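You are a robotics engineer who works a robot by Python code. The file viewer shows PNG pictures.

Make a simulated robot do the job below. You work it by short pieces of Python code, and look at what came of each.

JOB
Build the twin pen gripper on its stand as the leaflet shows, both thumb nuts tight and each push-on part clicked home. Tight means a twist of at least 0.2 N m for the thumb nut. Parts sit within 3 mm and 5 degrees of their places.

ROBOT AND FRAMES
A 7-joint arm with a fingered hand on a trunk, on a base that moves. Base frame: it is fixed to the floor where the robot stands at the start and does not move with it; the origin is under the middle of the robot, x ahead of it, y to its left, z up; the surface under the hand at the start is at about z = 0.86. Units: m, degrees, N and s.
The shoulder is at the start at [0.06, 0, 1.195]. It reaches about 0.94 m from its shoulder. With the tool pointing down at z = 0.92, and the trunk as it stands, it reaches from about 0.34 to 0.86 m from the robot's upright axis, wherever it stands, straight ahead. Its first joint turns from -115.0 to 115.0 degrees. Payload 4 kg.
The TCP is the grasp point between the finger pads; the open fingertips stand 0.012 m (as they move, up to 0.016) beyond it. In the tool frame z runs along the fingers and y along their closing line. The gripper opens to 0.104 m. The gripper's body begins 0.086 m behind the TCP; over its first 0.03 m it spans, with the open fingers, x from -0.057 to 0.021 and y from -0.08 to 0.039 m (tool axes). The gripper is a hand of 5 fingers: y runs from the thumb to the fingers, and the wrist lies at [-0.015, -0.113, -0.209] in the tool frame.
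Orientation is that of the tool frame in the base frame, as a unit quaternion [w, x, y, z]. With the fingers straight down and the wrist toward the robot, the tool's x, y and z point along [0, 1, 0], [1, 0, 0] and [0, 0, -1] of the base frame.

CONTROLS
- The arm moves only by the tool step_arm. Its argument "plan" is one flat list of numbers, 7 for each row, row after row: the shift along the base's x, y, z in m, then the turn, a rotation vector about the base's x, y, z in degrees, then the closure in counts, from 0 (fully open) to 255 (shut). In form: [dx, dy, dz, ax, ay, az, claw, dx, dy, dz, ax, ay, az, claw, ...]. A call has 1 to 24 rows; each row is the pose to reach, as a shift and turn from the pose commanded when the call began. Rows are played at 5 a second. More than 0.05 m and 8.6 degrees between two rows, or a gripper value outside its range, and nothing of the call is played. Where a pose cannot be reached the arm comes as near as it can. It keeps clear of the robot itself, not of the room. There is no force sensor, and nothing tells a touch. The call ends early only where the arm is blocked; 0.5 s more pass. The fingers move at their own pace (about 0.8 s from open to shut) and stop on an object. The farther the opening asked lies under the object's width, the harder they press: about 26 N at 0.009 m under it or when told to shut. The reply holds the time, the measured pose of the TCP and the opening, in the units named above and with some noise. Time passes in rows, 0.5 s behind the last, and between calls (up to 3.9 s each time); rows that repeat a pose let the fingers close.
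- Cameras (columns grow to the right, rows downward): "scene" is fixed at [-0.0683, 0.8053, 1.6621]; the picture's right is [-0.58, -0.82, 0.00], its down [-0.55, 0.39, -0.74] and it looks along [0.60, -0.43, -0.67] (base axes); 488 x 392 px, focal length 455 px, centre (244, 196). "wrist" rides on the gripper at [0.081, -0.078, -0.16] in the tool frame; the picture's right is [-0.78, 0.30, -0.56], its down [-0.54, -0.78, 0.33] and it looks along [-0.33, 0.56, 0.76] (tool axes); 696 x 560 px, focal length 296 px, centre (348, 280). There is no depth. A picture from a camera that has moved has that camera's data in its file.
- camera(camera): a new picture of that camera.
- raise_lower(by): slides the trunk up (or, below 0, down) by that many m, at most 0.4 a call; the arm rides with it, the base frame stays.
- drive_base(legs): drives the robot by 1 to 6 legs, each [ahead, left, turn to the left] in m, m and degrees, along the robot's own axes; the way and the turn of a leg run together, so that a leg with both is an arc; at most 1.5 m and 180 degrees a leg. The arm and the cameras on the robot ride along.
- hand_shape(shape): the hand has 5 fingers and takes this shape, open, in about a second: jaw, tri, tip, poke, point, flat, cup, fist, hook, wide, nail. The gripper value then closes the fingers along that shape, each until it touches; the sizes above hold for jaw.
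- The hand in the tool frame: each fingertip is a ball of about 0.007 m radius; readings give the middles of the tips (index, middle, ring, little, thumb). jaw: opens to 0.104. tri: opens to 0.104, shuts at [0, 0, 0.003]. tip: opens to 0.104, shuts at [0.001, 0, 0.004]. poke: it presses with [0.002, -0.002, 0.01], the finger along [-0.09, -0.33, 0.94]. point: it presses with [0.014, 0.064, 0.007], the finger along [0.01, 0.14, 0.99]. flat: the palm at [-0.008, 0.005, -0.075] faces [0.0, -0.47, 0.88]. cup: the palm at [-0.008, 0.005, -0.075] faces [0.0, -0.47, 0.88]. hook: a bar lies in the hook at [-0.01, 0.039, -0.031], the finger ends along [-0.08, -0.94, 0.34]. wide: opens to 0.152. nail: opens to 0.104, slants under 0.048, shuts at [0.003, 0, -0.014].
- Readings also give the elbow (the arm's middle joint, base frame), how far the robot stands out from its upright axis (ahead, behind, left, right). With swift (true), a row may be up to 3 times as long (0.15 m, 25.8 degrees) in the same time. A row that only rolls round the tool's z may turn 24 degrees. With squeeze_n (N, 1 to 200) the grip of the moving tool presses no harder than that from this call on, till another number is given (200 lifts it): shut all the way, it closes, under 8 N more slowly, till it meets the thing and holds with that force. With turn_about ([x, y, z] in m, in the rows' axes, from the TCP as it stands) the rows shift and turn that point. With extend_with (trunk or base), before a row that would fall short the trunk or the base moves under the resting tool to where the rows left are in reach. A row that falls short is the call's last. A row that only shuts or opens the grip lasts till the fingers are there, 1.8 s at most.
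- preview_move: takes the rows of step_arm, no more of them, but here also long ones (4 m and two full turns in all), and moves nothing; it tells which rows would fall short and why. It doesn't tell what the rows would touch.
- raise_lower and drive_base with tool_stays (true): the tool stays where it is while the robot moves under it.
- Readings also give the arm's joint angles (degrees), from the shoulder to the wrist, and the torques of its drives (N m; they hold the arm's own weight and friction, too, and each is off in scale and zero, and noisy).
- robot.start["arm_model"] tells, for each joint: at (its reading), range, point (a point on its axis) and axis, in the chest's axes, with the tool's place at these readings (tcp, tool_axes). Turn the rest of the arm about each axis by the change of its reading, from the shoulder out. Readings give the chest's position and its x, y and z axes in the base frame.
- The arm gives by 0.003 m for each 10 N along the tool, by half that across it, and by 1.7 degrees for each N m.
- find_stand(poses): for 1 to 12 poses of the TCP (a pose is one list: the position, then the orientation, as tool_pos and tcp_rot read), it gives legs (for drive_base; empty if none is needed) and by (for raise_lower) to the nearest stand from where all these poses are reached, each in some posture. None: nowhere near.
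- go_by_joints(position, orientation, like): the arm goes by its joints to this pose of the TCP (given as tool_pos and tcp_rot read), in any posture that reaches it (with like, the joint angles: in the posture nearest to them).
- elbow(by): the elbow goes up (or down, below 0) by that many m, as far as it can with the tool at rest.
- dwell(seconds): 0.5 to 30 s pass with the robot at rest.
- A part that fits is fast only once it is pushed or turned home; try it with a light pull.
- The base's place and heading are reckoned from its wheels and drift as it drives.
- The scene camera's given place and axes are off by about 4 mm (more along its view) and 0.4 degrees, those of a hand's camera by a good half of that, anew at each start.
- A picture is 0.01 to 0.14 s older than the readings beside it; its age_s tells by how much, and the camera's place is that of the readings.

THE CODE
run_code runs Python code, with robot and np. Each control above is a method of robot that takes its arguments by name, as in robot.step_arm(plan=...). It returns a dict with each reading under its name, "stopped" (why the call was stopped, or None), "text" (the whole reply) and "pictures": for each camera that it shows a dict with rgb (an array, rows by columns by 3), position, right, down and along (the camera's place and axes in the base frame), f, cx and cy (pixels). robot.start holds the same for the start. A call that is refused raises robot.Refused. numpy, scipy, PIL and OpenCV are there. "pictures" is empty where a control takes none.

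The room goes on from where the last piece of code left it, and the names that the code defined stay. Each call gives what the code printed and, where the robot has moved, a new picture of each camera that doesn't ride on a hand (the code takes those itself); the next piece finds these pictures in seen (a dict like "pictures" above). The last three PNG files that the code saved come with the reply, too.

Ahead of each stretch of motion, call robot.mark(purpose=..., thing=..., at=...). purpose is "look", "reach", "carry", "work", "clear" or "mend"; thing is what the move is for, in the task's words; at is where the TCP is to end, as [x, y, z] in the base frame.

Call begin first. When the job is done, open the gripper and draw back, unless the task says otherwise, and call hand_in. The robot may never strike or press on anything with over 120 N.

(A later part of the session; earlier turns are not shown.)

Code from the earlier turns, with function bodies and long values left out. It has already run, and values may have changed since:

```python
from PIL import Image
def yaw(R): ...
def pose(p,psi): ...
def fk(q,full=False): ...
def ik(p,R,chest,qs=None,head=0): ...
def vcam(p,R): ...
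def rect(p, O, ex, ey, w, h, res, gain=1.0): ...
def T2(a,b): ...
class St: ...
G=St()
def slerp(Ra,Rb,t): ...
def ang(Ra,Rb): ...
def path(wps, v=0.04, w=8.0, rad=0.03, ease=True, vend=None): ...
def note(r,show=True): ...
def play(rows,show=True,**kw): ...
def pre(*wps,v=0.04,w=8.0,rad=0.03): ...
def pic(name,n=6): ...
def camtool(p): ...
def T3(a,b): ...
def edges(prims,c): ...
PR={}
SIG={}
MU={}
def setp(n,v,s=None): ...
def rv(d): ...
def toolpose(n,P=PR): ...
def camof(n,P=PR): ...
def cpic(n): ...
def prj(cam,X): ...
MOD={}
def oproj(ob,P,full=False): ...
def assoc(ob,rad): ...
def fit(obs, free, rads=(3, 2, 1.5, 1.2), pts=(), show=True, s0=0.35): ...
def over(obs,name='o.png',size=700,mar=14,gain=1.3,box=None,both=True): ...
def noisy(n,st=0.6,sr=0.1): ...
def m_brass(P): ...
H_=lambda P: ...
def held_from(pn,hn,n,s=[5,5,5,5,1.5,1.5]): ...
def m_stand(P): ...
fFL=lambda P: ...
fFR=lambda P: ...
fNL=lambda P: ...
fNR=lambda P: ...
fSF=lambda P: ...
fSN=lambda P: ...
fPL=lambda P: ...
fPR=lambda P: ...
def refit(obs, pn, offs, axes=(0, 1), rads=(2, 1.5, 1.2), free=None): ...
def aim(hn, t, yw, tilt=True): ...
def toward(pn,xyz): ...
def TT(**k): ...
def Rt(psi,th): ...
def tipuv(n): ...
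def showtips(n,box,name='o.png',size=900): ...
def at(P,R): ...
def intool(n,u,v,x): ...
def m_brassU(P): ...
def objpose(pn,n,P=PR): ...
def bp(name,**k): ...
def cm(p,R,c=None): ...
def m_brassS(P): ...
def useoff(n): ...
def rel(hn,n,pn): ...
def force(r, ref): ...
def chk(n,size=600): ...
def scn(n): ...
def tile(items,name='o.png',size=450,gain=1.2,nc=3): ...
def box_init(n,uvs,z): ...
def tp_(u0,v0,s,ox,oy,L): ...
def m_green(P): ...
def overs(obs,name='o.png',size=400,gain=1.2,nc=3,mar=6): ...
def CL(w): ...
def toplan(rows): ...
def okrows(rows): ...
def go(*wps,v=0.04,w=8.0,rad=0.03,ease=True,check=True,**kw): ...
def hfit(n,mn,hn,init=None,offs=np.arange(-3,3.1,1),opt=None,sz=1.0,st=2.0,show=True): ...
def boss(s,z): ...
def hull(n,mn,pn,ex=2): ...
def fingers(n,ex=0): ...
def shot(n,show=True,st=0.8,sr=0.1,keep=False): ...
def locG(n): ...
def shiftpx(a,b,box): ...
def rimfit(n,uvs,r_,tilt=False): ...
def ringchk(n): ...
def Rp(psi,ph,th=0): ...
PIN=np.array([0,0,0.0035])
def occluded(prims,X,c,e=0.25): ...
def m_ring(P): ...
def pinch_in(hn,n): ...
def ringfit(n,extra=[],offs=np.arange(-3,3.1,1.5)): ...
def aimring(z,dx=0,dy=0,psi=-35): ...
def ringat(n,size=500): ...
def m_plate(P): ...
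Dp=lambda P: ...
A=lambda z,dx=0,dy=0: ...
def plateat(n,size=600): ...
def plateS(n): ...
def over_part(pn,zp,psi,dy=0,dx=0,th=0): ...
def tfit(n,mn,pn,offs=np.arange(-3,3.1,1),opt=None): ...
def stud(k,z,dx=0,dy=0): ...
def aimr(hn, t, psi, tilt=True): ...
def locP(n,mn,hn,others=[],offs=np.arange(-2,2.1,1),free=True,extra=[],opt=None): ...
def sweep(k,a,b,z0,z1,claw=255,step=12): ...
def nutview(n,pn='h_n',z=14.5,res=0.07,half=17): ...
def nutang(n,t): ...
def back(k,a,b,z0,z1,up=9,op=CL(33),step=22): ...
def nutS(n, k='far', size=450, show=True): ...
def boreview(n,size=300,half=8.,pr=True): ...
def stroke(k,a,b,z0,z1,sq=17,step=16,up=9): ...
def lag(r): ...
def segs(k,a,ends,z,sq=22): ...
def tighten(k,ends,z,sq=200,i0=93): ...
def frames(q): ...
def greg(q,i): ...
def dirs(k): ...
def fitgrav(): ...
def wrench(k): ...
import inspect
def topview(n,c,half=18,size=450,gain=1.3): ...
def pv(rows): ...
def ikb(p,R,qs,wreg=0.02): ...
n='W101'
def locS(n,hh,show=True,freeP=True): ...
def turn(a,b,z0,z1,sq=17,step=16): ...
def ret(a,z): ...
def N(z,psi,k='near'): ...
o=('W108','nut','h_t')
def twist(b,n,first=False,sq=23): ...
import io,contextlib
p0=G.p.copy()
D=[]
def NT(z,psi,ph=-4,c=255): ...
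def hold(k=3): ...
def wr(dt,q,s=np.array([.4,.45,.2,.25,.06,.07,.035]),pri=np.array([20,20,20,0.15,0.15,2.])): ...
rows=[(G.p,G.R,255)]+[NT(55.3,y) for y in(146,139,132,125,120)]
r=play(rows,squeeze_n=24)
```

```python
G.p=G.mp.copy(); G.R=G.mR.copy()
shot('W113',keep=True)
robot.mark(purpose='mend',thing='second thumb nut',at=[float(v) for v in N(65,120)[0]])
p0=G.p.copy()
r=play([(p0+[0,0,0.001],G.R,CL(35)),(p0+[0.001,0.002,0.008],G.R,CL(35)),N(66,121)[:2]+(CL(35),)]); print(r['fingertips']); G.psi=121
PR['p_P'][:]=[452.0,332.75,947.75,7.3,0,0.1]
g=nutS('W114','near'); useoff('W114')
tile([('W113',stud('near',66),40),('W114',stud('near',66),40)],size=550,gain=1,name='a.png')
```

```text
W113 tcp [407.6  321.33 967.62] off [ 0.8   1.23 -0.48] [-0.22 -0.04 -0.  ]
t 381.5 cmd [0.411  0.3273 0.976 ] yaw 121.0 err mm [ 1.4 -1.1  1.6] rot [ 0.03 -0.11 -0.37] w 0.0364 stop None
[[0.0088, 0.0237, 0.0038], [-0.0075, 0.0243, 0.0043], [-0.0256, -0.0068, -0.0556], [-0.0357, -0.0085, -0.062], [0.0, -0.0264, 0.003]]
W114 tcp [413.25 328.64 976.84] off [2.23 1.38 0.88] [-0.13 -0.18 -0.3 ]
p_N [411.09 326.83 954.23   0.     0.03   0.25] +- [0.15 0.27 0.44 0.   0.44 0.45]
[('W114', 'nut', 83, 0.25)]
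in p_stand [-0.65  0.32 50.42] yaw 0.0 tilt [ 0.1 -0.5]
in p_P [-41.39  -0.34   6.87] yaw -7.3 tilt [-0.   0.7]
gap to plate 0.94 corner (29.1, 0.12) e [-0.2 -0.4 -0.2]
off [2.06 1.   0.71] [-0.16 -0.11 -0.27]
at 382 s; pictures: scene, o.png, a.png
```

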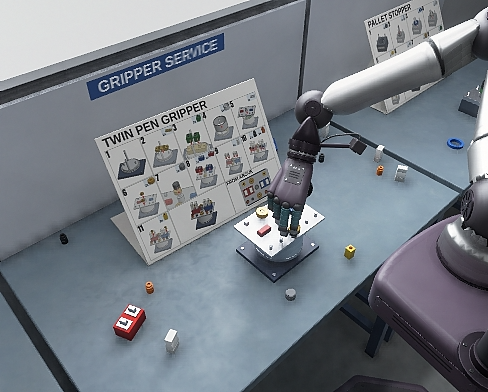

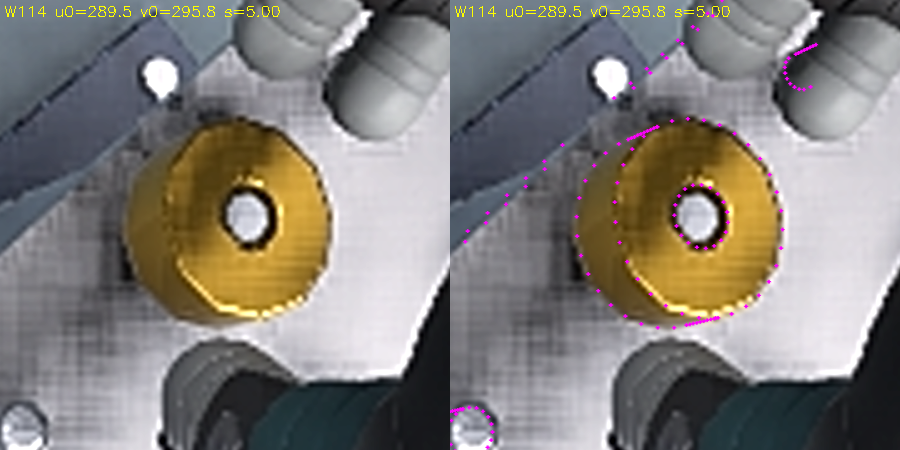

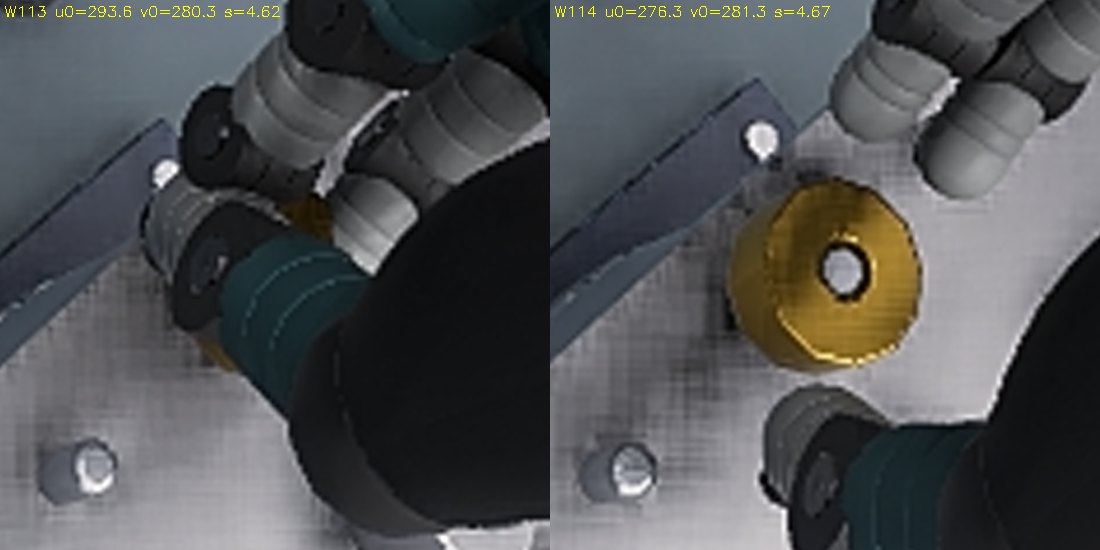

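```python
G.p=G.p+np.array([3.0,0.9,0.0])/1000; G.off=np.array([-1.0,0.1,0.7])/1000; G.offR=np.eye(3)
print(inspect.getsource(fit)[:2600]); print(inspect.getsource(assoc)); print(PR['d_plate'].round(2),PR['he'],PR['pp'])
```

```text
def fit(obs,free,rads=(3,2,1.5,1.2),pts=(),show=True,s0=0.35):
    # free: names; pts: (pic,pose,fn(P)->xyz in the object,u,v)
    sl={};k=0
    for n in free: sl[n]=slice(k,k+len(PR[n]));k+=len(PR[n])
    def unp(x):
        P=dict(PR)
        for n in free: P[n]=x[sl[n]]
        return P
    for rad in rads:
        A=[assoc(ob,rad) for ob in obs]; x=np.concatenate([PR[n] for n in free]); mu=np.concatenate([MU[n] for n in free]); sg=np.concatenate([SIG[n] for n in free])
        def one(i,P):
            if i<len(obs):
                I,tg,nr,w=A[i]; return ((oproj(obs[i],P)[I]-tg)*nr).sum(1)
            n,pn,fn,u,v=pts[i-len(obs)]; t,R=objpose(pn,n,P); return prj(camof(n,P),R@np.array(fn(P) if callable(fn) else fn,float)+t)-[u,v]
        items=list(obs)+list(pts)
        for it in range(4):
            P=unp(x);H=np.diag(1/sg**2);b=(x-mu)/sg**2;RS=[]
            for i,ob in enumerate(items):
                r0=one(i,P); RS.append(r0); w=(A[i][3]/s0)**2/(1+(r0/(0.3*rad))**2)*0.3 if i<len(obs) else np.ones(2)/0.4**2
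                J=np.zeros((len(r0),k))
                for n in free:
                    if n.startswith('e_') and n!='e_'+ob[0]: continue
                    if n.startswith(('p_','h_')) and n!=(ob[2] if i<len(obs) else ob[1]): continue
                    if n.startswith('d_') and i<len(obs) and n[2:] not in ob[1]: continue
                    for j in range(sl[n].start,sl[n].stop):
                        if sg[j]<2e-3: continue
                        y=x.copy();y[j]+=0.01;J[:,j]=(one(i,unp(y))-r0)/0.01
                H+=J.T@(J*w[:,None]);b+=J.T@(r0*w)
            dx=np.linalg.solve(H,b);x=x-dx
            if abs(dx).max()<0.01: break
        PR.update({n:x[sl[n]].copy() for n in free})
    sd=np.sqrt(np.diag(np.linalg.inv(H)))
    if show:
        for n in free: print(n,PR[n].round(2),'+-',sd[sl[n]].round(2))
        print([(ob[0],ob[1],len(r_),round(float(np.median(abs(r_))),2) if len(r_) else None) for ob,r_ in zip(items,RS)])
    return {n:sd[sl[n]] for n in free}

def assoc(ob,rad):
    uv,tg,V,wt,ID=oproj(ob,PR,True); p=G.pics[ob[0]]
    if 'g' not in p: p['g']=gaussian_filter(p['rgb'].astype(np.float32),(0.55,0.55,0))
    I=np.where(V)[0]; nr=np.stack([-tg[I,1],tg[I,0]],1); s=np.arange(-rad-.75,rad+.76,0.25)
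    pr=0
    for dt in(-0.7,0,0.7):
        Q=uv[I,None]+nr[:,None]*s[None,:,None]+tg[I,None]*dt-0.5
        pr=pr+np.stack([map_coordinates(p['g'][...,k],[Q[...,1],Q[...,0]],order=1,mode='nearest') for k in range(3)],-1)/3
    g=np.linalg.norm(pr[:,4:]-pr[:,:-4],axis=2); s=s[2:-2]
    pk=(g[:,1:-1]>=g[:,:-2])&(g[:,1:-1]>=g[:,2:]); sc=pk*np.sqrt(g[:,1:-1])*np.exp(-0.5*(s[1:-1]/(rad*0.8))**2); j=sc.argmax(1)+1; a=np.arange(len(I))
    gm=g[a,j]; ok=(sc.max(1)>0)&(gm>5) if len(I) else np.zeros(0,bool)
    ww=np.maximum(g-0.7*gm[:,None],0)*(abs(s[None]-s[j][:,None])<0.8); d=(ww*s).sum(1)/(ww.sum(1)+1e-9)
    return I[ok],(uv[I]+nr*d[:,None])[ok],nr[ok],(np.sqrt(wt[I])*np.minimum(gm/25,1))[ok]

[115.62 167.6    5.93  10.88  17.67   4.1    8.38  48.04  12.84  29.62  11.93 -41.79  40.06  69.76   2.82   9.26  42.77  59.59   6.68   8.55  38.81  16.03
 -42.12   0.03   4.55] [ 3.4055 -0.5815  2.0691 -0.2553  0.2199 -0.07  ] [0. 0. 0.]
at 382 s; pictures: none, as the robot has not moved
```

```python
import time
setp('p_NN',[*stud('near',56.5),0,0,0],[0.5,0.5,0.5,1e-3,0.3,0.3]); setp('p_NF',[*stud('far',56.5),0,0,0],[0.5,0.5,0.5,1e-3,0.3,0.3])
V=['W95','W97','W101','W103','W104','W105','W106','W109','W110','W112','W114']
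obs=[]
for n in V:
    hh=hull(n,'nut','p_NF',3)
    if n not in('W95','W97'):
        setp('p_tmp',[*stud('near',{'W101':74,'W103':66,'W104':61.4,'W105':61.4,'W106':59.5}.get(n,56.5)),0,0,0]); hh+=hull(n,'nut','p_tmp',5)
    hp=hull(n,'plate','p_P',4)
    obs+=[(n,'plate','p_P',{'not':hh}),(n,'base','p_stand',{'not':hp}),(n,'stand','p_stand',{'not':hp,'only':[0,1,2,3]})]
    if n not in('W97','W104'): obs.append((n,'nut','p_NF'))
    if n in('W109','W112','W114'): obs.append((n,'nut','p_NN'))
setp('p_P',[452.1,332.7,947.75,7.3,0,0],[1,1,0.5,1,0.3,0.3]); dP0=PR['d_plate'].copy(); MU['d_plate']=dP0.copy(); SIG['d_plate'][:]=0.4
he0=PR['he'].copy()
t0=time.time()
fit(obs,['e_'+n for n in V]+['p_P'],rads=(3,2),show=False)
sd=fit(obs,['e_'+n for n in V]+['p_P','d_plate','p_NF','p_NN'],rads=(2,1.5,1.2)); print(time.time()-t0)
print((PR['d_plate']-dP0).round(2)); rel('p_P',None,'p_stand'); rel('p_NF',None,'p_P'); rel('p_NN',None,'p_P')
over([o for o in obs if o[0] in('W109','W95') and o[1]=='plate'],size=750,gain=1.0)
```

```text
e_W95 [-0.36  0.39 -0.13 -0.08 -0.07 -0.01] +- [0.08 0.12 0.22 0.06 0.08 0.05]
e_W97 [-0.86 -0.89  0.58  0.   -0.03  0.02] +- [0.1  0.11 0.22 0.07 0.06 0.05]
e_W101 [ 0.77  0.73  0.48  0.14  0.01 -0.05] +- [0.08 0.1  0.22 0.05 0.08 0.04]
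e_W103 [ 0.46  0.45  0.15  0.1   0.04 -0.06] +- [0.08 0.09 0.22 0.05 0.08 0.04]
e_W104 [ 1.33  0.26  0.18 -0.07 -0.09 -0.01] +- [0.12 0.09 0.2  0.06 0.07 0.05]
e_W105 [-0.68 -0.47  0.44 -0.09 -0.11 -0.04] +- [0.08 0.08 0.19 0.06 0.05 0.04]
e_W106 [ 0.67  0.38  0.63 -0.05 -0.13  0.01] +- [0.08 0.08 0.19 0.06 0.06 0.04]
e_W109 [-0.66  0.86  0.38  0.17  0.06 -0.07] +- [0.07 0.08 0.2  0.05 0.07 0.04]
e_W110 [ 0.52  1.28 -0.07 -0.02  0.12 -0.01] +- [0.08 0.09 0.2  0.05 0.06 0.04]
e_W112 [ 0.34  1.05  0.05  0.    0.08 -0.01] +- [0.1  0.09 0.21 0.06 0.06 0.05]
e_W114 [-0.23  0.03 -0.34 -0.04  0.04  0.06] +- [0.1  0.09 0.2  0.07 0.06 0.05]
p_P [451.99 332.64 947.74   7.26   0.02  -0.02] +- [0.06 0.06 0.18 0.03 0.04 0.05]
d_plate [115.83 167.26   6.3   10.88  17.62   4.46   7.98  48.01  13.72  29.74  10.58 -41.81  40.07  69.68   3.14   9.84  42.71  59.46   6.55   8.8   38.81  16.03
 -41.93   0.15   4.56] +- [0.07 0.08 0.14 0.03 0.11 0.06 0.17 0.03 0.04 0.04 0.07 0.04 0.05 0.05 0.02 0.08 0.04 0.05 0.04 0.09 0.4  0.4  0.18 0.2  0.13]
p_NF [489.21 353.01 954.31   0.     0.02   0.11] +- [0.09 0.09 0.15 0.   0.22 0.23]
p_NN [411.11 327.08 954.07   0.    -0.04   0.09] +- [0.11 0.16 0.24 0.   0.27 0.28]
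[('W95', 'plate', 430, 0.21), ('W95', 'base', 36, 0.24), ('W95', 'stand', 8, 0.54), ('W95', 'nut', 84, 0.23), ('W97', 'plate', 419, 0.27), ('W97', 'base', 50, 0.08), ('W97', 'stand', 64, 0.2), ('W101', 'plate', 529, 0.25), ('W101', 'base', 36, 0.11), ('W101', 'stand', 0, None), ('W101', 'nut', 86, 0.17), ('W103', 'plate', 492, 0.26), ('W103', 'base', 36, 0.11), ('W103', 'stand', 0, None), ('W103', 'nut', 86, 0.26), ('W104', 'plate', 406, 0.26), ('W104', 'base', 60, 0.43), ('W104', 'stand', 64, 0.26), ('W105', 'plate', 698, 0.26), ('W105', 'base', 36, 0.27), ('W105', 'stand', 22, 0.21), ('W105', 'nut', 78, 0.27), ('W106', 'plate', 723, 0.23), ('W106', 'base', 35, 0.58), ('W106', 'stand', 18, 0.23), ('W106', 'nut', 76, 0.28), ('W109', 'plate', 456, 0.25), ('W109', 'base', 36, 0.13), ('W109', 'stand', 0, None), ('W109', 'nut', 86, 0.25), ('W109', 'nut', 82, 0.21), ('W110', 'plate', 433, 0.24), ('W110', 'base', 72, 0.27), ('W110', 'stand', 0, None), ('W110', 'nut', 64, 0.24), ('W112', 'plate', 377, 0.23), ('W112', 'base', 42, 0.09), ('W112', 'stand', 64, 0.1), ('W112', 'nut', 0, None), ('W112', 'nut', 81, 0.22), ('W114', 'plate', 362, 0.21), ('W114', 'base', 37, 0.15), ('W114', 'stand', 42, 0.18), ('W114', 'nut', 25, 0.32), ('W114', 'nut', 83, 0.29)]
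16.53205704689026
[ 0.21 -0.34  0.37  0.   -0.06  0.36 -0.4  -0.03  0.88  0.12 -1.36 -0.02  0.01 -0.08  0.32  0.58 -0.06 -0.13 -0.13  0.25  0.    0.    0.18  0.12  0.01]
in p_stand [-0.79  0.56 50.45] yaw -0.0 tilt [ 0. -0.]
in p_P [39.5  15.5   6.55] yaw -7.3 tilt [0.  0.1]
in p_P [-41.25  -0.35   6.35] yaw -7.3 tilt [-0.   0.1]
at 382 s; pictures: o.png
```

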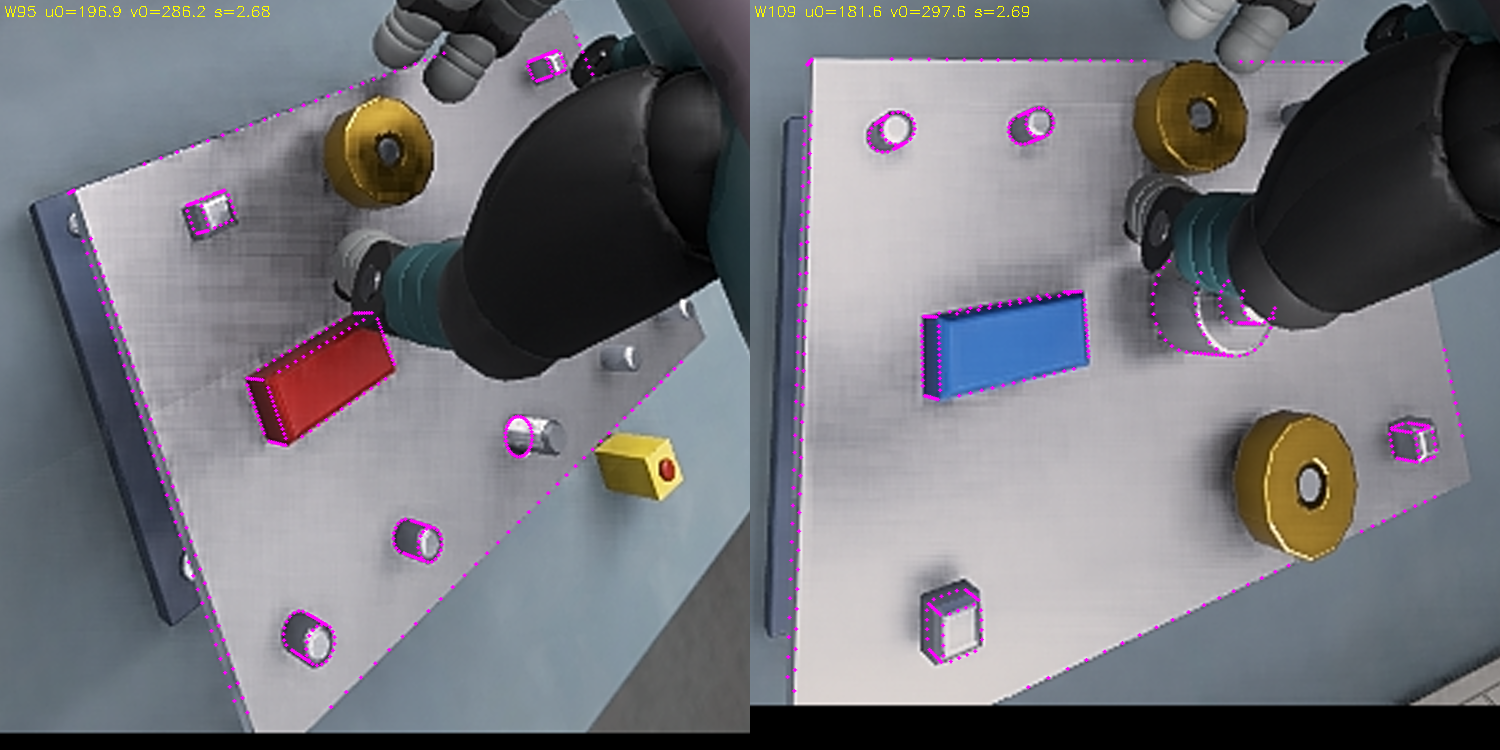

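```python
P=lambda x,y,z: toward('p_P',[x,y,z])
tile([('W109',P(42.7,-59.5,11),11),('W105',P(42.7,59.5,11),11),('W95',P(42.7,59.5,11),11),('W105',P(-41.8,40,11),9),('W104',P(-41.8,-69.7,11),9),('W105',P(0,0,26),15)],size=420,gain=1.0,name='a.png')
tile([('W98',[765,108,885],48),('W100',[765,108,885],48),('W98',[735,-70,882],32)],size=520,gain=1.2,name='b.png')
```

```text
at 382 s; pictures: a.png, b.png
```

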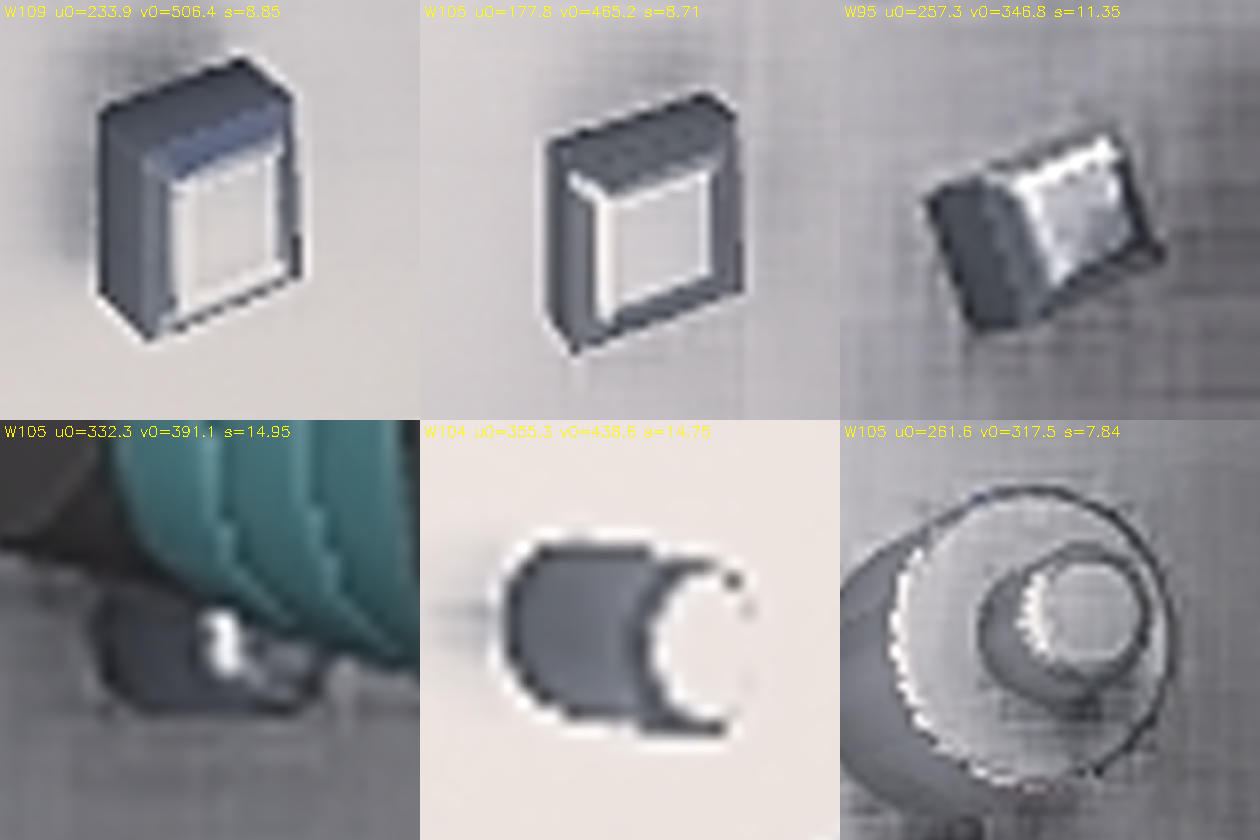

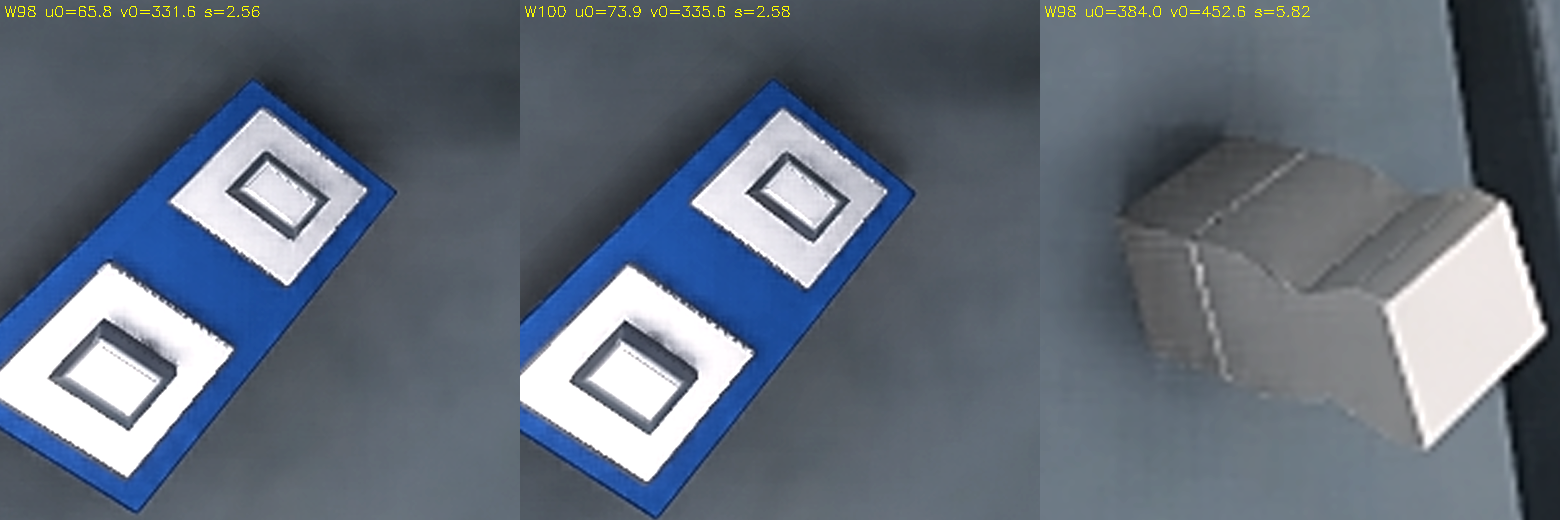

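```python
def m_plate(P):
    W,L,T,pr,ph,qr,qh,by,bw,bl,bh,fx,f1,f2,fr,fh,yx,yy,ys_,yh,h1x,h1y,h2x,h2y,hr=P['d_plate'][:25]; qr2,qh2,bc,bh2,fr2,fh2,ys2,yh2=P['d_plate'][25:]
    M=[('box',0,0,0,T,W,L,dict(n=3)),('cyl',0,0,T,T+ph,pr),('cyl',0,0,T+ph,T+ph+qh,qr,dict(n=.6)),('circ',0,0,T+ph+qh2,qr2,dict(n=.5)),('box',0,by,T,T+bh,bw,bl),('box',0,-by,T,T+bh,bw,bl)]
    M+=[('cyl',fx,y,T,T+fh,fr,dict(n=.6)) for y in(f2,f1,-f1,-f2)]+[('box',yx,y,T,T+yh,ys_,ys_,dict(n=.4)) for y in(yy,-yy)]
    M+=[('circ',fx,y,T+fh2,fr2,dict(n=.4)) for y in(f2,f1,-f1,-f2)]+[('rect',yx,y,T+yh2,ys2,ys2,dict(n=.3)) for y in(yy,-yy)]
    return M
MOD['plate']=m_plate
d=PR['d_plate'].copy(); d[[5,6,14,15,18,19]]=[4.5,7.3,3.2,8.2,8.3,7.2]
setp('d_plate',np.r_[d[:25],3.2,9.2,1.2,12.4,2.2,10.2,5.6,9.0],0.5); SIG['d_plate'][[20,21,22,23,24,27,28]]=1e-3
obs2=[o for o in obs if not(o[1]=='nut' and o[0] in('W112','W114') and o[2]=='p_NF')]
sd=fit(obs2,['e_'+n for n in V]+['p_P','d_plate','p_NF','p_NN'],rads=(1.5,1.2,1.0),show=False); print(PR['d_plate'].round(2),PR['p_P'].round(2))
rel('p_P',None,'p_stand'); rel('p_NF',None,'p_P'); rel('p_NN',None,'p_P')
T_=[]
for n,X,h in [('W109',P(42.7,-59.5,11),25),('W105',P(42.7,59.5,11),25),('W95',P(42.7,59.5,11),18),('W104',P(-41.8,-69.7,11),16),('W105',P(0,0,26),26),('W109',P(0,-48,16),40)]:
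    over([o for o in obs2 if o[0]==n and o[1]=='plate'],size=420,box=(*prj(camof(n),X),h),gain=1.0,both=False); T_.append(np.array(Image.open('o.png')))
Image.fromarray(np.vstack([np.hstack(T_[:3]),np.hstack(T_[3:])])).save('o.png')
```

```text
[115.85 167.21   6.59  10.91  17.89   4.87   7.98  47.98  13.76  29.76  10.43 -41.98  39.97  69.96   3.4    9.2   42.03  59.95   7.91   8.02  38.81  16.03
 -41.93   0.15   4.56   3.41   9.06   1.2   12.4    2.34   9.18   5.77   9.37] [452.02 332.65 947.5    7.27   0.02  -0.02]
in p_stand [-0.75  0.56 50.21] yaw 0.0 tilt [ 0. -0.]
in p_P [39.51 15.46  6.84] yaw -7.3 tilt [0.  0.1]
in p_P [-41.24  -0.27   6.54] yaw -7.3 tilt [-0.   0.1]
at 382 s; pictures: o.png
```

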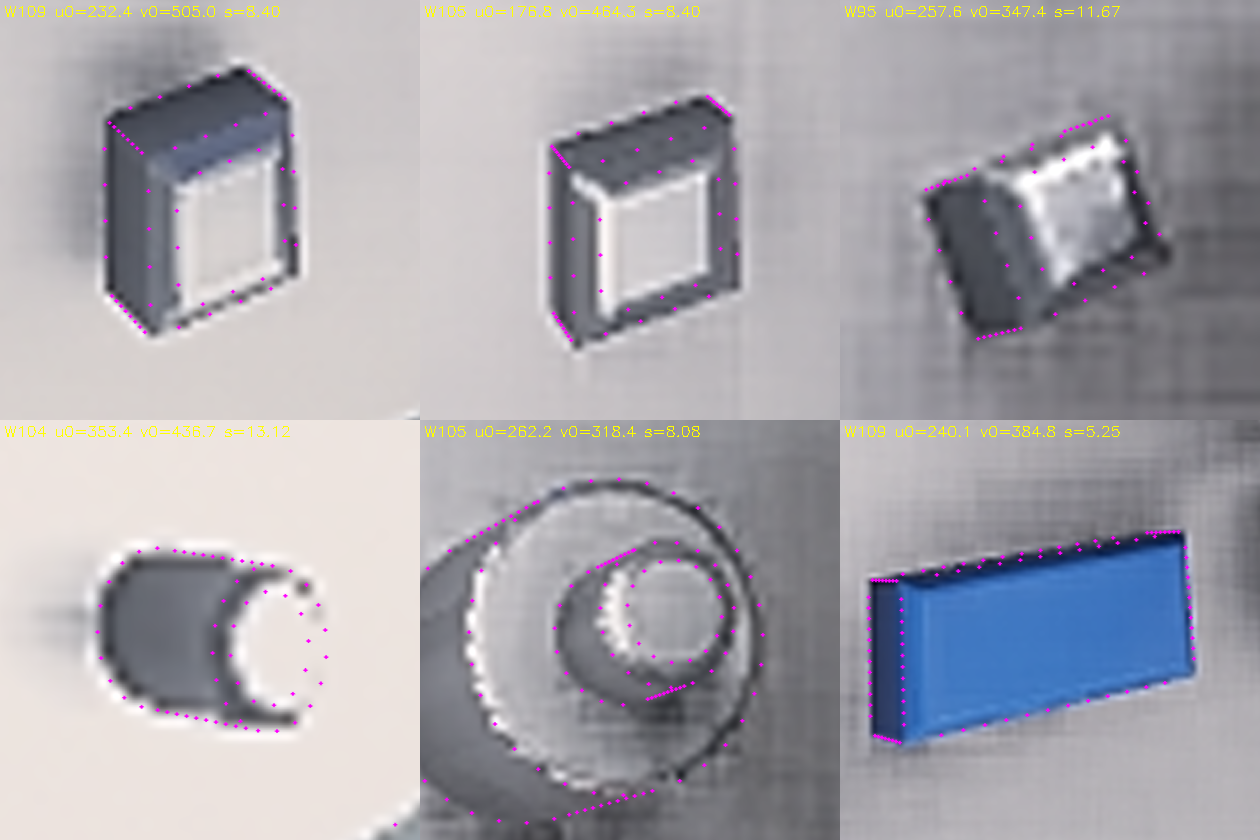

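```python
SIG['p_P'][:]=[.3,.3,.2,.2,.1,.1]; MU['p_P']=PR['p_P'].copy(); PP=PR['p_P'].copy(); ZT=PR['d_plate'][2]
print(PR['p_cap'],PR['d_cap'])
G.off=np.array([-1.2,-1.0,0.7])/1000
pg,Rg=over_part('p_cap',9.5,-50,1.1)
robot.mark(purpose='reach',thing='grey cap',at=[float(v) for v in pg])
p0=G.p.copy()
r=go((p0+[-0.003,0.003,0.028],108,CL(36)),([0.365,0.365,1.012],35,CL(36)),([0.333,0.391,0.985],-25,CL(36)),cm(pg+[0,0,0.028],Rg,CL(36)),v=0.04,w=8.4,rad=0.04)
print(r['joint angles'],r['fingertips'])
shot('W115'); o=tfit('W115','cap','p_cap',offs=np.arange(-6,6.1,1)); over([o],size=500)
Image.fromarray(G.pics['W115']['rgb']).resize((1044,840),Image.BICUBIC).save('b.png')
```

```text
[334.9305 390.9348   0.    ] [10.4909 14.0232]
t 387.2 cmd [0.3354 0.3928 0.9   ] yaw -50.0 err mm [ 0.9 -0.4  0.2] rot [-0.01  0.36 -0.23] w 0.0364 stop None
[-34.4, 47.3, 28.0, 125.6, 106.9, -58.9, -6.7] [[0.0088, 0.0237, 0.0038], [-0.0075, 0.0243, 0.0043], [-0.0256, -0.0068, -0.0556], [-0.0357, -0.0085, -0.062], [0.0, -0.0264, 0.003]]
W115 tcp [336.26 391.68 899.34] off [ 0.84 -1.1  -0.65] [ 0.09  0.51 -0.21]
p_t [334.9  390.62   0.  ] +- [0.14 0.12 0.  ]
[('W115', 'cap', 67, 0.32)]
at 387 s; pictures: scene, o.png, b.png
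```

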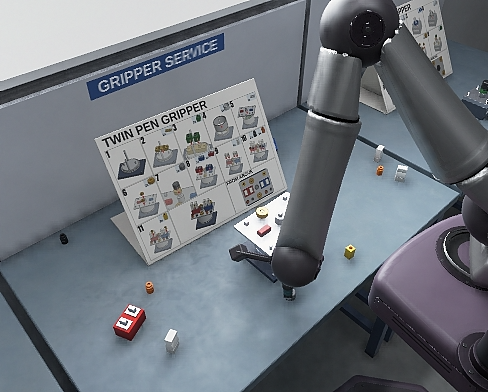

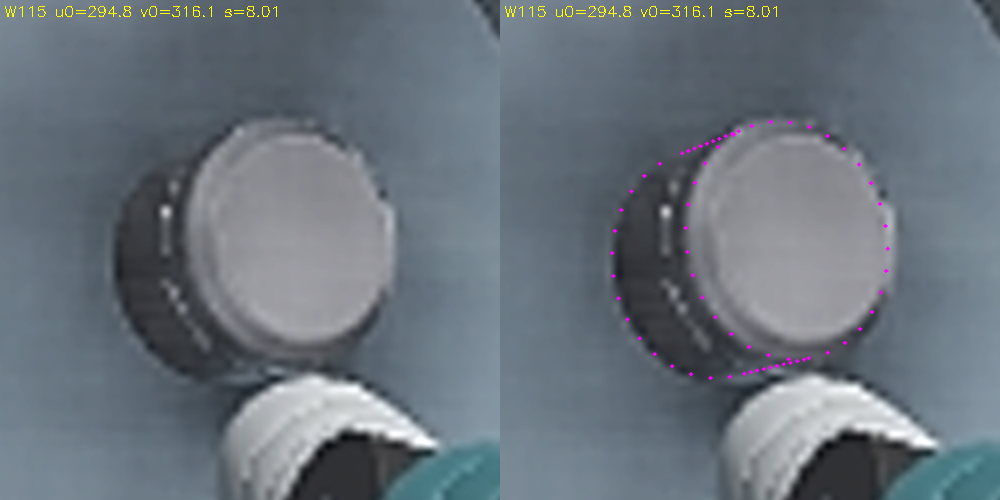

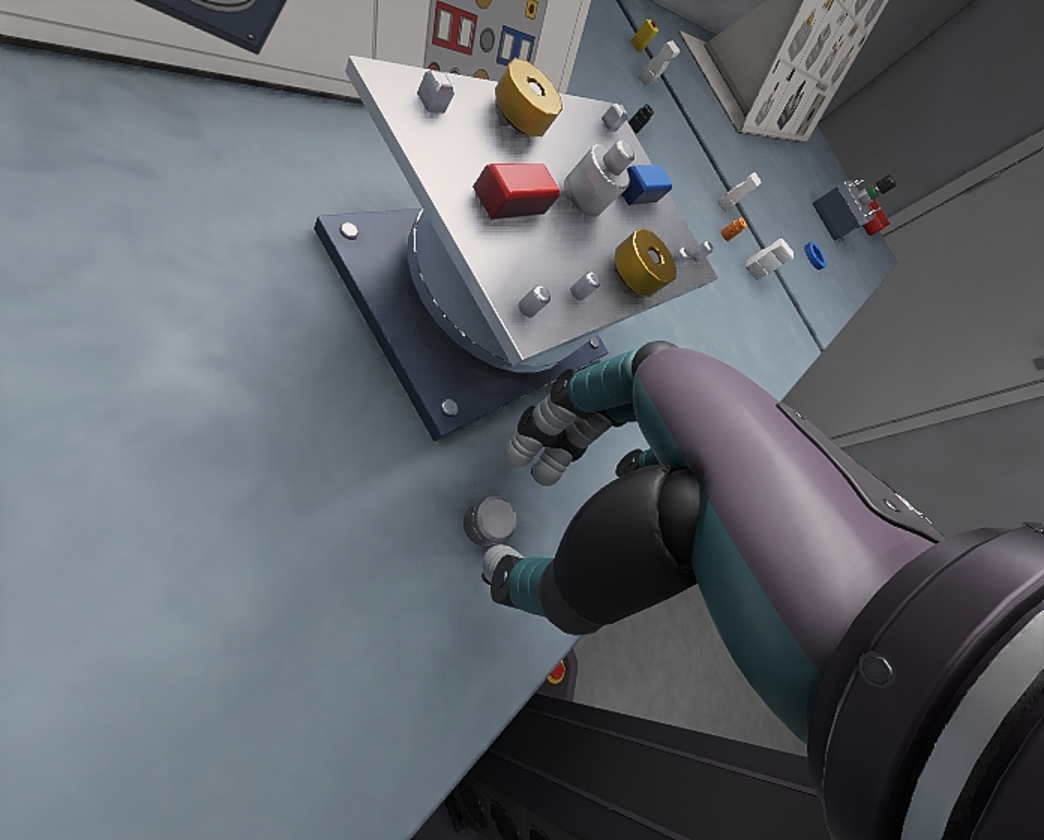

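```python
setp('d_cap',[10.8,14,9.3,16],[1,1.5,1,1.5]); MOD['cap']=lambda P:[('cyl',0,0,0,P['d_cap'][1],P['d_cap'][0]),('circ',0,0,P['d_cap'][3],P['d_cap'][2])]
vs=[]
for n in G.pics:
    if n[0]!='W' or not n[1:].isdigit() or int(n[1:])<77: continue
    cam=camof(n); X=np.array([335,391,868.]); dd=(X-cam[0])@cam[1][:,2]
    if dd<50: continue
    u=prj(cam,X)
    if 20<u[0]<676 and 20<u[1]<540 and ('mask' not in G.pics[n] or not G.pics[n]['mask'][int(u[1]),int(u[0])]): vs.append((n,round(dd)))
print(vs)
tile([(n,[335,391,868],20) for n,_ in vs][-12:],size=260,nc=6,name='a.png')
```

```text
[('W79', 286), ('W80', 280), ('W81', 276), ('W82', 275), ('W84', 276), ('W85', 275), ('W86', 240), ('W87', 315), ('W88', 314), ('W89', 313), ('W90', 313), ('W91', 313), ('W97', 274), ('W101', 339), ('W102', 341), ('W103', 336), ('W104', 247), ('W105', 288), ('W106', 280), ('W107', 279), ('W108', 247), ('W109', 330), ('W110', 318), ('W111', 303), ('W112', 311), ('W113', 315), ('W114', 315), ('W115', 216)]
at 387 s; pictures: a.png
```

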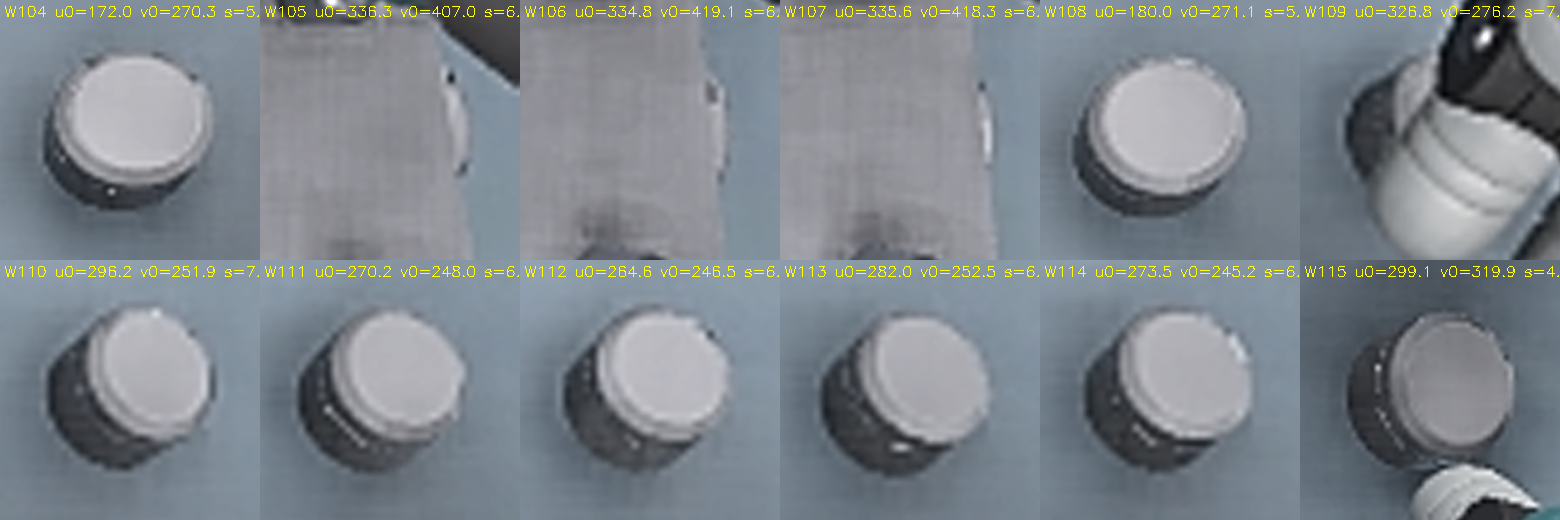

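```python
def locate(n,hh=[],others=[],show=False,rads=(3,2,1.5,1.2)):
    # camera pose from the plate and the parts fixed on it
    hs=list(hh)
    for m_,p_ in FIXED: hs+=hull(n,m_,p_,2.5)
    ob=[(n,'plate','p_P',{'not':hs})]
    cam=camof(n)
    for m_,p_ in FIXED:
        d0=np.linalg.norm(objpose(p_,n)[0]-cam[0]); h2=list(hh)
        for m2,p2 in FIXED:
            if p2!=p_ and (np.linalg.norm(objpose(p2,n)[0][:2]-cam[0][:2])<np.linalg.norm(objpose(p_,n)[0][:2]-cam[0][:2]) or objpose(p2,n)[0][2]>objpose(p_,n)[0][2]+5): h2+=hull(n,m2,p2,2)
        ob.append((n,m_,p_,{'not':h2}))
    fit(ob+others,['e_'+n],rads=rads,show=show); return ob
FIXED=[('nut','p_NF'),('nut','p_NN')]
ob=locate('W115',show=True)
setp('p_cap',[334.9,390.8,0],[3,3,1e-3])
oc=[(n,'cap','p_cap') for n in('W104','W110','W112','W114','W115')]
fit(oc,['p_cap','d_cap'],rads=(2,1.5,1.2,1)); overs(oc,size=280,nc=5,gain=1.0)
useoff('W115')
```

```text
e_W115 [ 0.04  0.5  -0.18  0.03 -0.06  0.05] +- [0.08 0.12 0.12 0.04 0.04 0.03]
[('W115', 'plate', 808, 0.21), ('W115', 'nut', 82, 0.39), ('W115', 'nut', 84, 0.21)]
p_cap [334.81 391.16   0.  ] +- [0.06 0.06 0.  ]
d_cap [10.66 14.25  9.03 16.55] +- [0.05 0.17 0.06 0.18]
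[('W104', 'cap', 95, 0.2), ('W110', 'cap', 99, 0.31), ('W112', 'cap', 96, 0.23), ('W114', 'cap', 94, 0.18), ('W115', 'cap', 97, 0.24)]
off [ 0.88 -0.6  -0.82] [ 0.12  0.44 -0.16]
at 387 s; pictures: o.png
```

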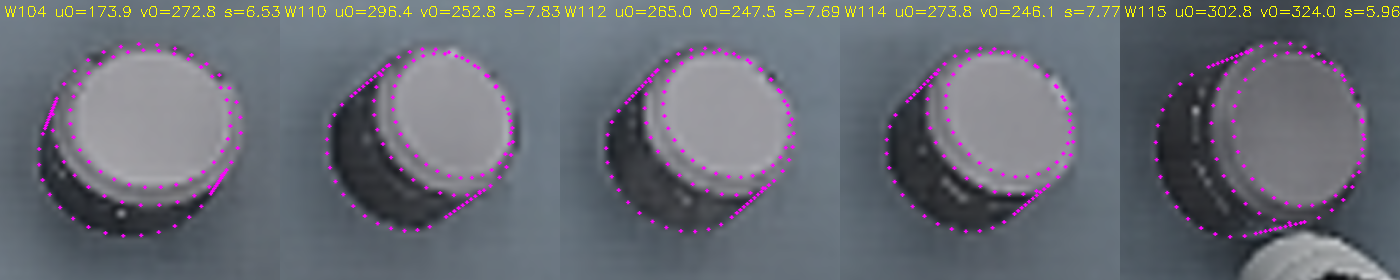

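```python
pg,Rg=over_part('p_cap',9.3,-50,1.3)
r=go(cm(pg,Rg,CL(32)),v=0.014)
r=play([(G.p,G.R,255)]*2,squeeze_n=15); print(r['fingertips'])
shot('W116',keep=True); locate('W116',show=True); useoff('W116')
o=tfit('W116','cap','p_cap'); useoff('W116'); held_from('p_t','h_c','W116'); over([o],size=450,gain=1.2)
```

```text
t 388.3 cmd [0.3331 0.3928 0.8733] yaw -49.8 err mm [ 1.  -2.1 -0.9] rot [ 0.2   0.23 -0.39] w 0.0334 stop None
t 390.3 cmd [0.3331 0.3928 0.8733] yaw -49.8 err mm [ 0.9 -2.1 -0.9] rot [ 0.2   0.23 -0.39] w 0.0146 stop None
[[0.0084, 0.0131, 0.0039], [-0.0091, 0.0124, 0.0022], [-0.0246, -0.0061, -0.0626], [-0.0358, -0.0071, -0.0678], [-0.0001, -0.0148, 0.0024]]
W116 tcp [332.91 392.29 871.45] off [-0.19 -0.47 -1.86] [ 0.33  0.22 -0.27]
e_W116 [ 0.25 -0.79  1.   -0.02 -0.02  0.01] +- [0.1  0.14 0.11 0.04 0.04 0.03]
[('W116', 'plate', 719, 0.29), ('W116', 'nut', 54, 0.45), ('W116', 'nut', 84, 0.28)]
off [ 0.07 -1.26 -0.87] [ 0.31  0.2  -0.26]
p_t [334.79 391.34   0.  ] +- [0.1  0.11 0.  ]
[('W116', 'cap', 75, 0.3)]
off [ 0.07 -1.26 -0.87] [ 0.31  0.2  -0.26]
h_c [  1.16   1.08 -12.76  50.1   -0.31   0.01]
at 390 s; pictures: scene, o.png
```

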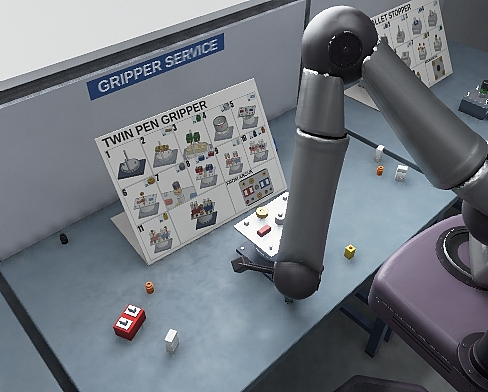

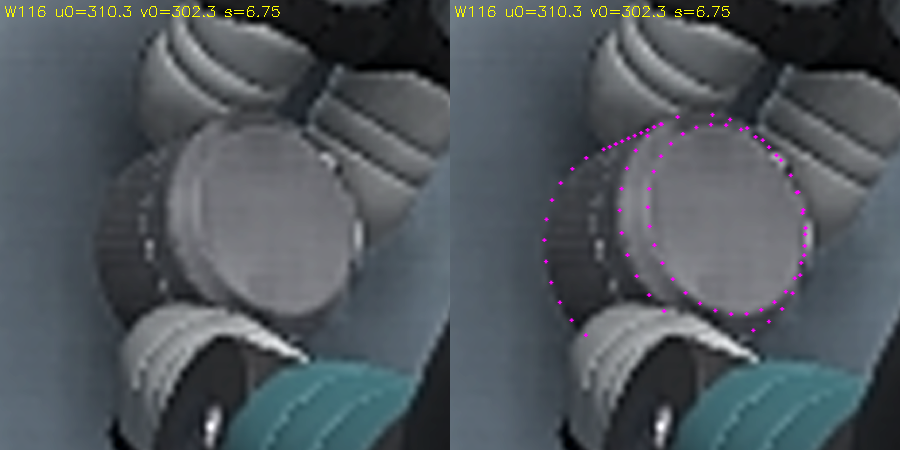

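```python
PR['h_c'][3]=0; PR['h_c'][4:]=0; MU['h_c']=PR['h_c'].copy(); SIG['h_c'][:]=[3,3,0.4,1e-3,1.5,1.5]
G.off=np.array([-0.5,-1.0,0.0])/1000; G.offR=np.eye(3)
ZC=ZT+PR['d_plate'][4]
tgt=lambda z,psi=-20,dx=0,dy=0: cm(*aimr('h_c',P(dx,dy,ZC+z),psi,True),255)
robot.mark(purpose='carry',thing='grey cap',at=[float(v) for v in tgt(0)[0]])
e=tgt(12.5)
r=go(([0.331,0.393,1.0],-45,255),(e[0]+[-0.03,0.015,0.022],-26,255),(e[0]+[0,0,0.012],e[1],255),e,v=0.04,rad=0.04)
print(r['fingertips'],r['joint angles'])
def meas(n,mn,hn,tgtp,show=True,offs=np.arange(-2,2.1,1),size=450,half=45):
    shot(n,keep=True,show=False); MU[hn]=PR[hn].copy(); o=(n,mn,hn)
    refit([o],hn,offs); ob=locate(n,hull(n,mn,hn,4)); useoff(n)
    d=rel(hn,n,tgtp); w=wrench(-1)[0]; print('F',w[:3].round(1))
    if show: over([o]+ob,size=size,box=(*prj(camof(n),objpose(hn,n)[0]+[0,0,5]),half),gain=1.1)
    return d
d=meas('W117','cap','h_c','p_P',half=60); print(d-[0,0,ZC])
```

```text
t 392.5 cmd [0.451  0.333  0.9972] yaw -20.0 err mm [ 2.8 -0.2 -1.2] rot [-0.37  0.72 -0.36] w 0.0142 stop None
[[0.009, 0.0117, 0.0041], [-0.0095, 0.0111, 0.0026], [-0.0254, -0.0043, -0.0653], [-0.0368, -0.0059, -0.0699], [-0.0001, -0.0148, 0.0024]] [-7.8, 24.8, 27.8, 130.8, 90.5, -38.9, -49.0]
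h_c [  1.92  -0.52 -12.7    0.     0.47  -0.63] +- [0.44 0.36 0.39 0.   1.04 1.14]
[('W117', 'cap', 54, 0.47)]
off [ 2.26  1.18 -1.29] [-0.24  0.72 -0.19]
in p_P [ 2.78  0.01 35.74] yaw -27.5 tilt [-0. -0.]
F [ 0.5 -0.2 -1.4]
[ 2.7841  0.0135 11.2602]
at 393 s; pictures: scene, o.png
```

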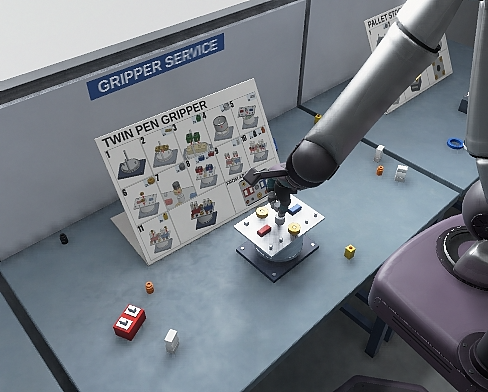

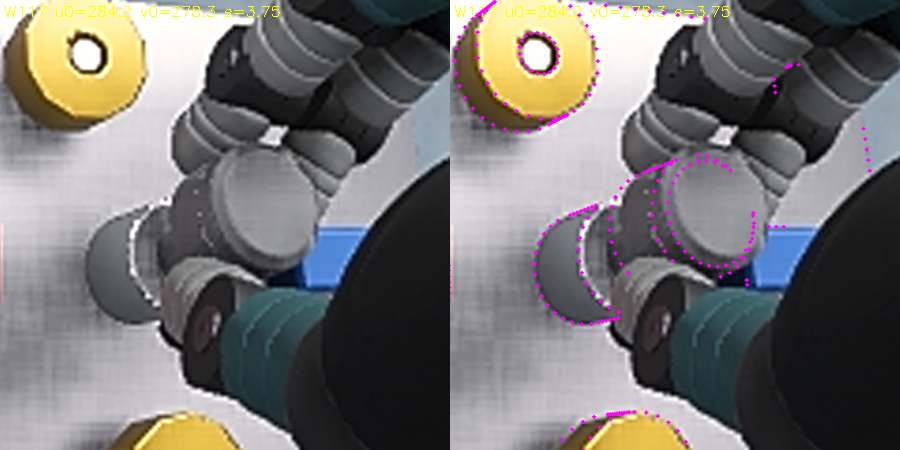

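```python
n='W117'; best=[]
for tx in(-12,-6,0,6,12):
    for ty in(-12,-6,0,6,12):
        setp('h_c',[1.2,0,-12.7,0,tx,ty],[4,4,1.0,1e-3,12,12]); MU['h_c'][4:]=0; o=(n,'cap','h_c')
        with contextlib.redirect_stdout(io.StringIO()): refit([o],'h_c',np.arange(-3,3.1,1.0))
        I,tg,nr,w=assoc(o,1.5); d=((oproj(o,PR)[I]-tg)*nr).sum(1); best.append(((w*np.exp(-0.5*(d/0.5)**2)).sum(),PR['h_c'].copy()))
best.sort(key=lambda b:-b[0])
for b in best[:8]: print(round(b[0],1),b[1].round(1))
PR['h_c']=best[0][1]; over([o],size=600,gain=1.2)
tile([('W116',toolpose('W116')[0]+[0,0,-5],22),('W117',toolpose('W117')[0]+[0,0,-5],22)],size=600,name='a.png')
```

```text
42.9 [  2.   -3.1 -12.1   0.   -5.    6.4]
42.2 [  1.9  -3.  -12.1   0.   -5.    6.7]
41.2 [  1.9  -2.8 -11.9   0.   -4.6   6.2]
38.1 [  3.4  -2.  -11.8   0.   -2.    1.8]
37.4 [  2.9  -2.2 -11.7   0.   -3.    3.2]
37.0 [  3.9  -1.8 -12.    0.   -1.3   0.6]
35.0 [  1.9  -0.3 -12.3   0.    2.3   6.7]
31.5 [  3.   -1.4 -12.1   0.    7.4   5.8]
at 393 s; pictures: o.png, a.png
```

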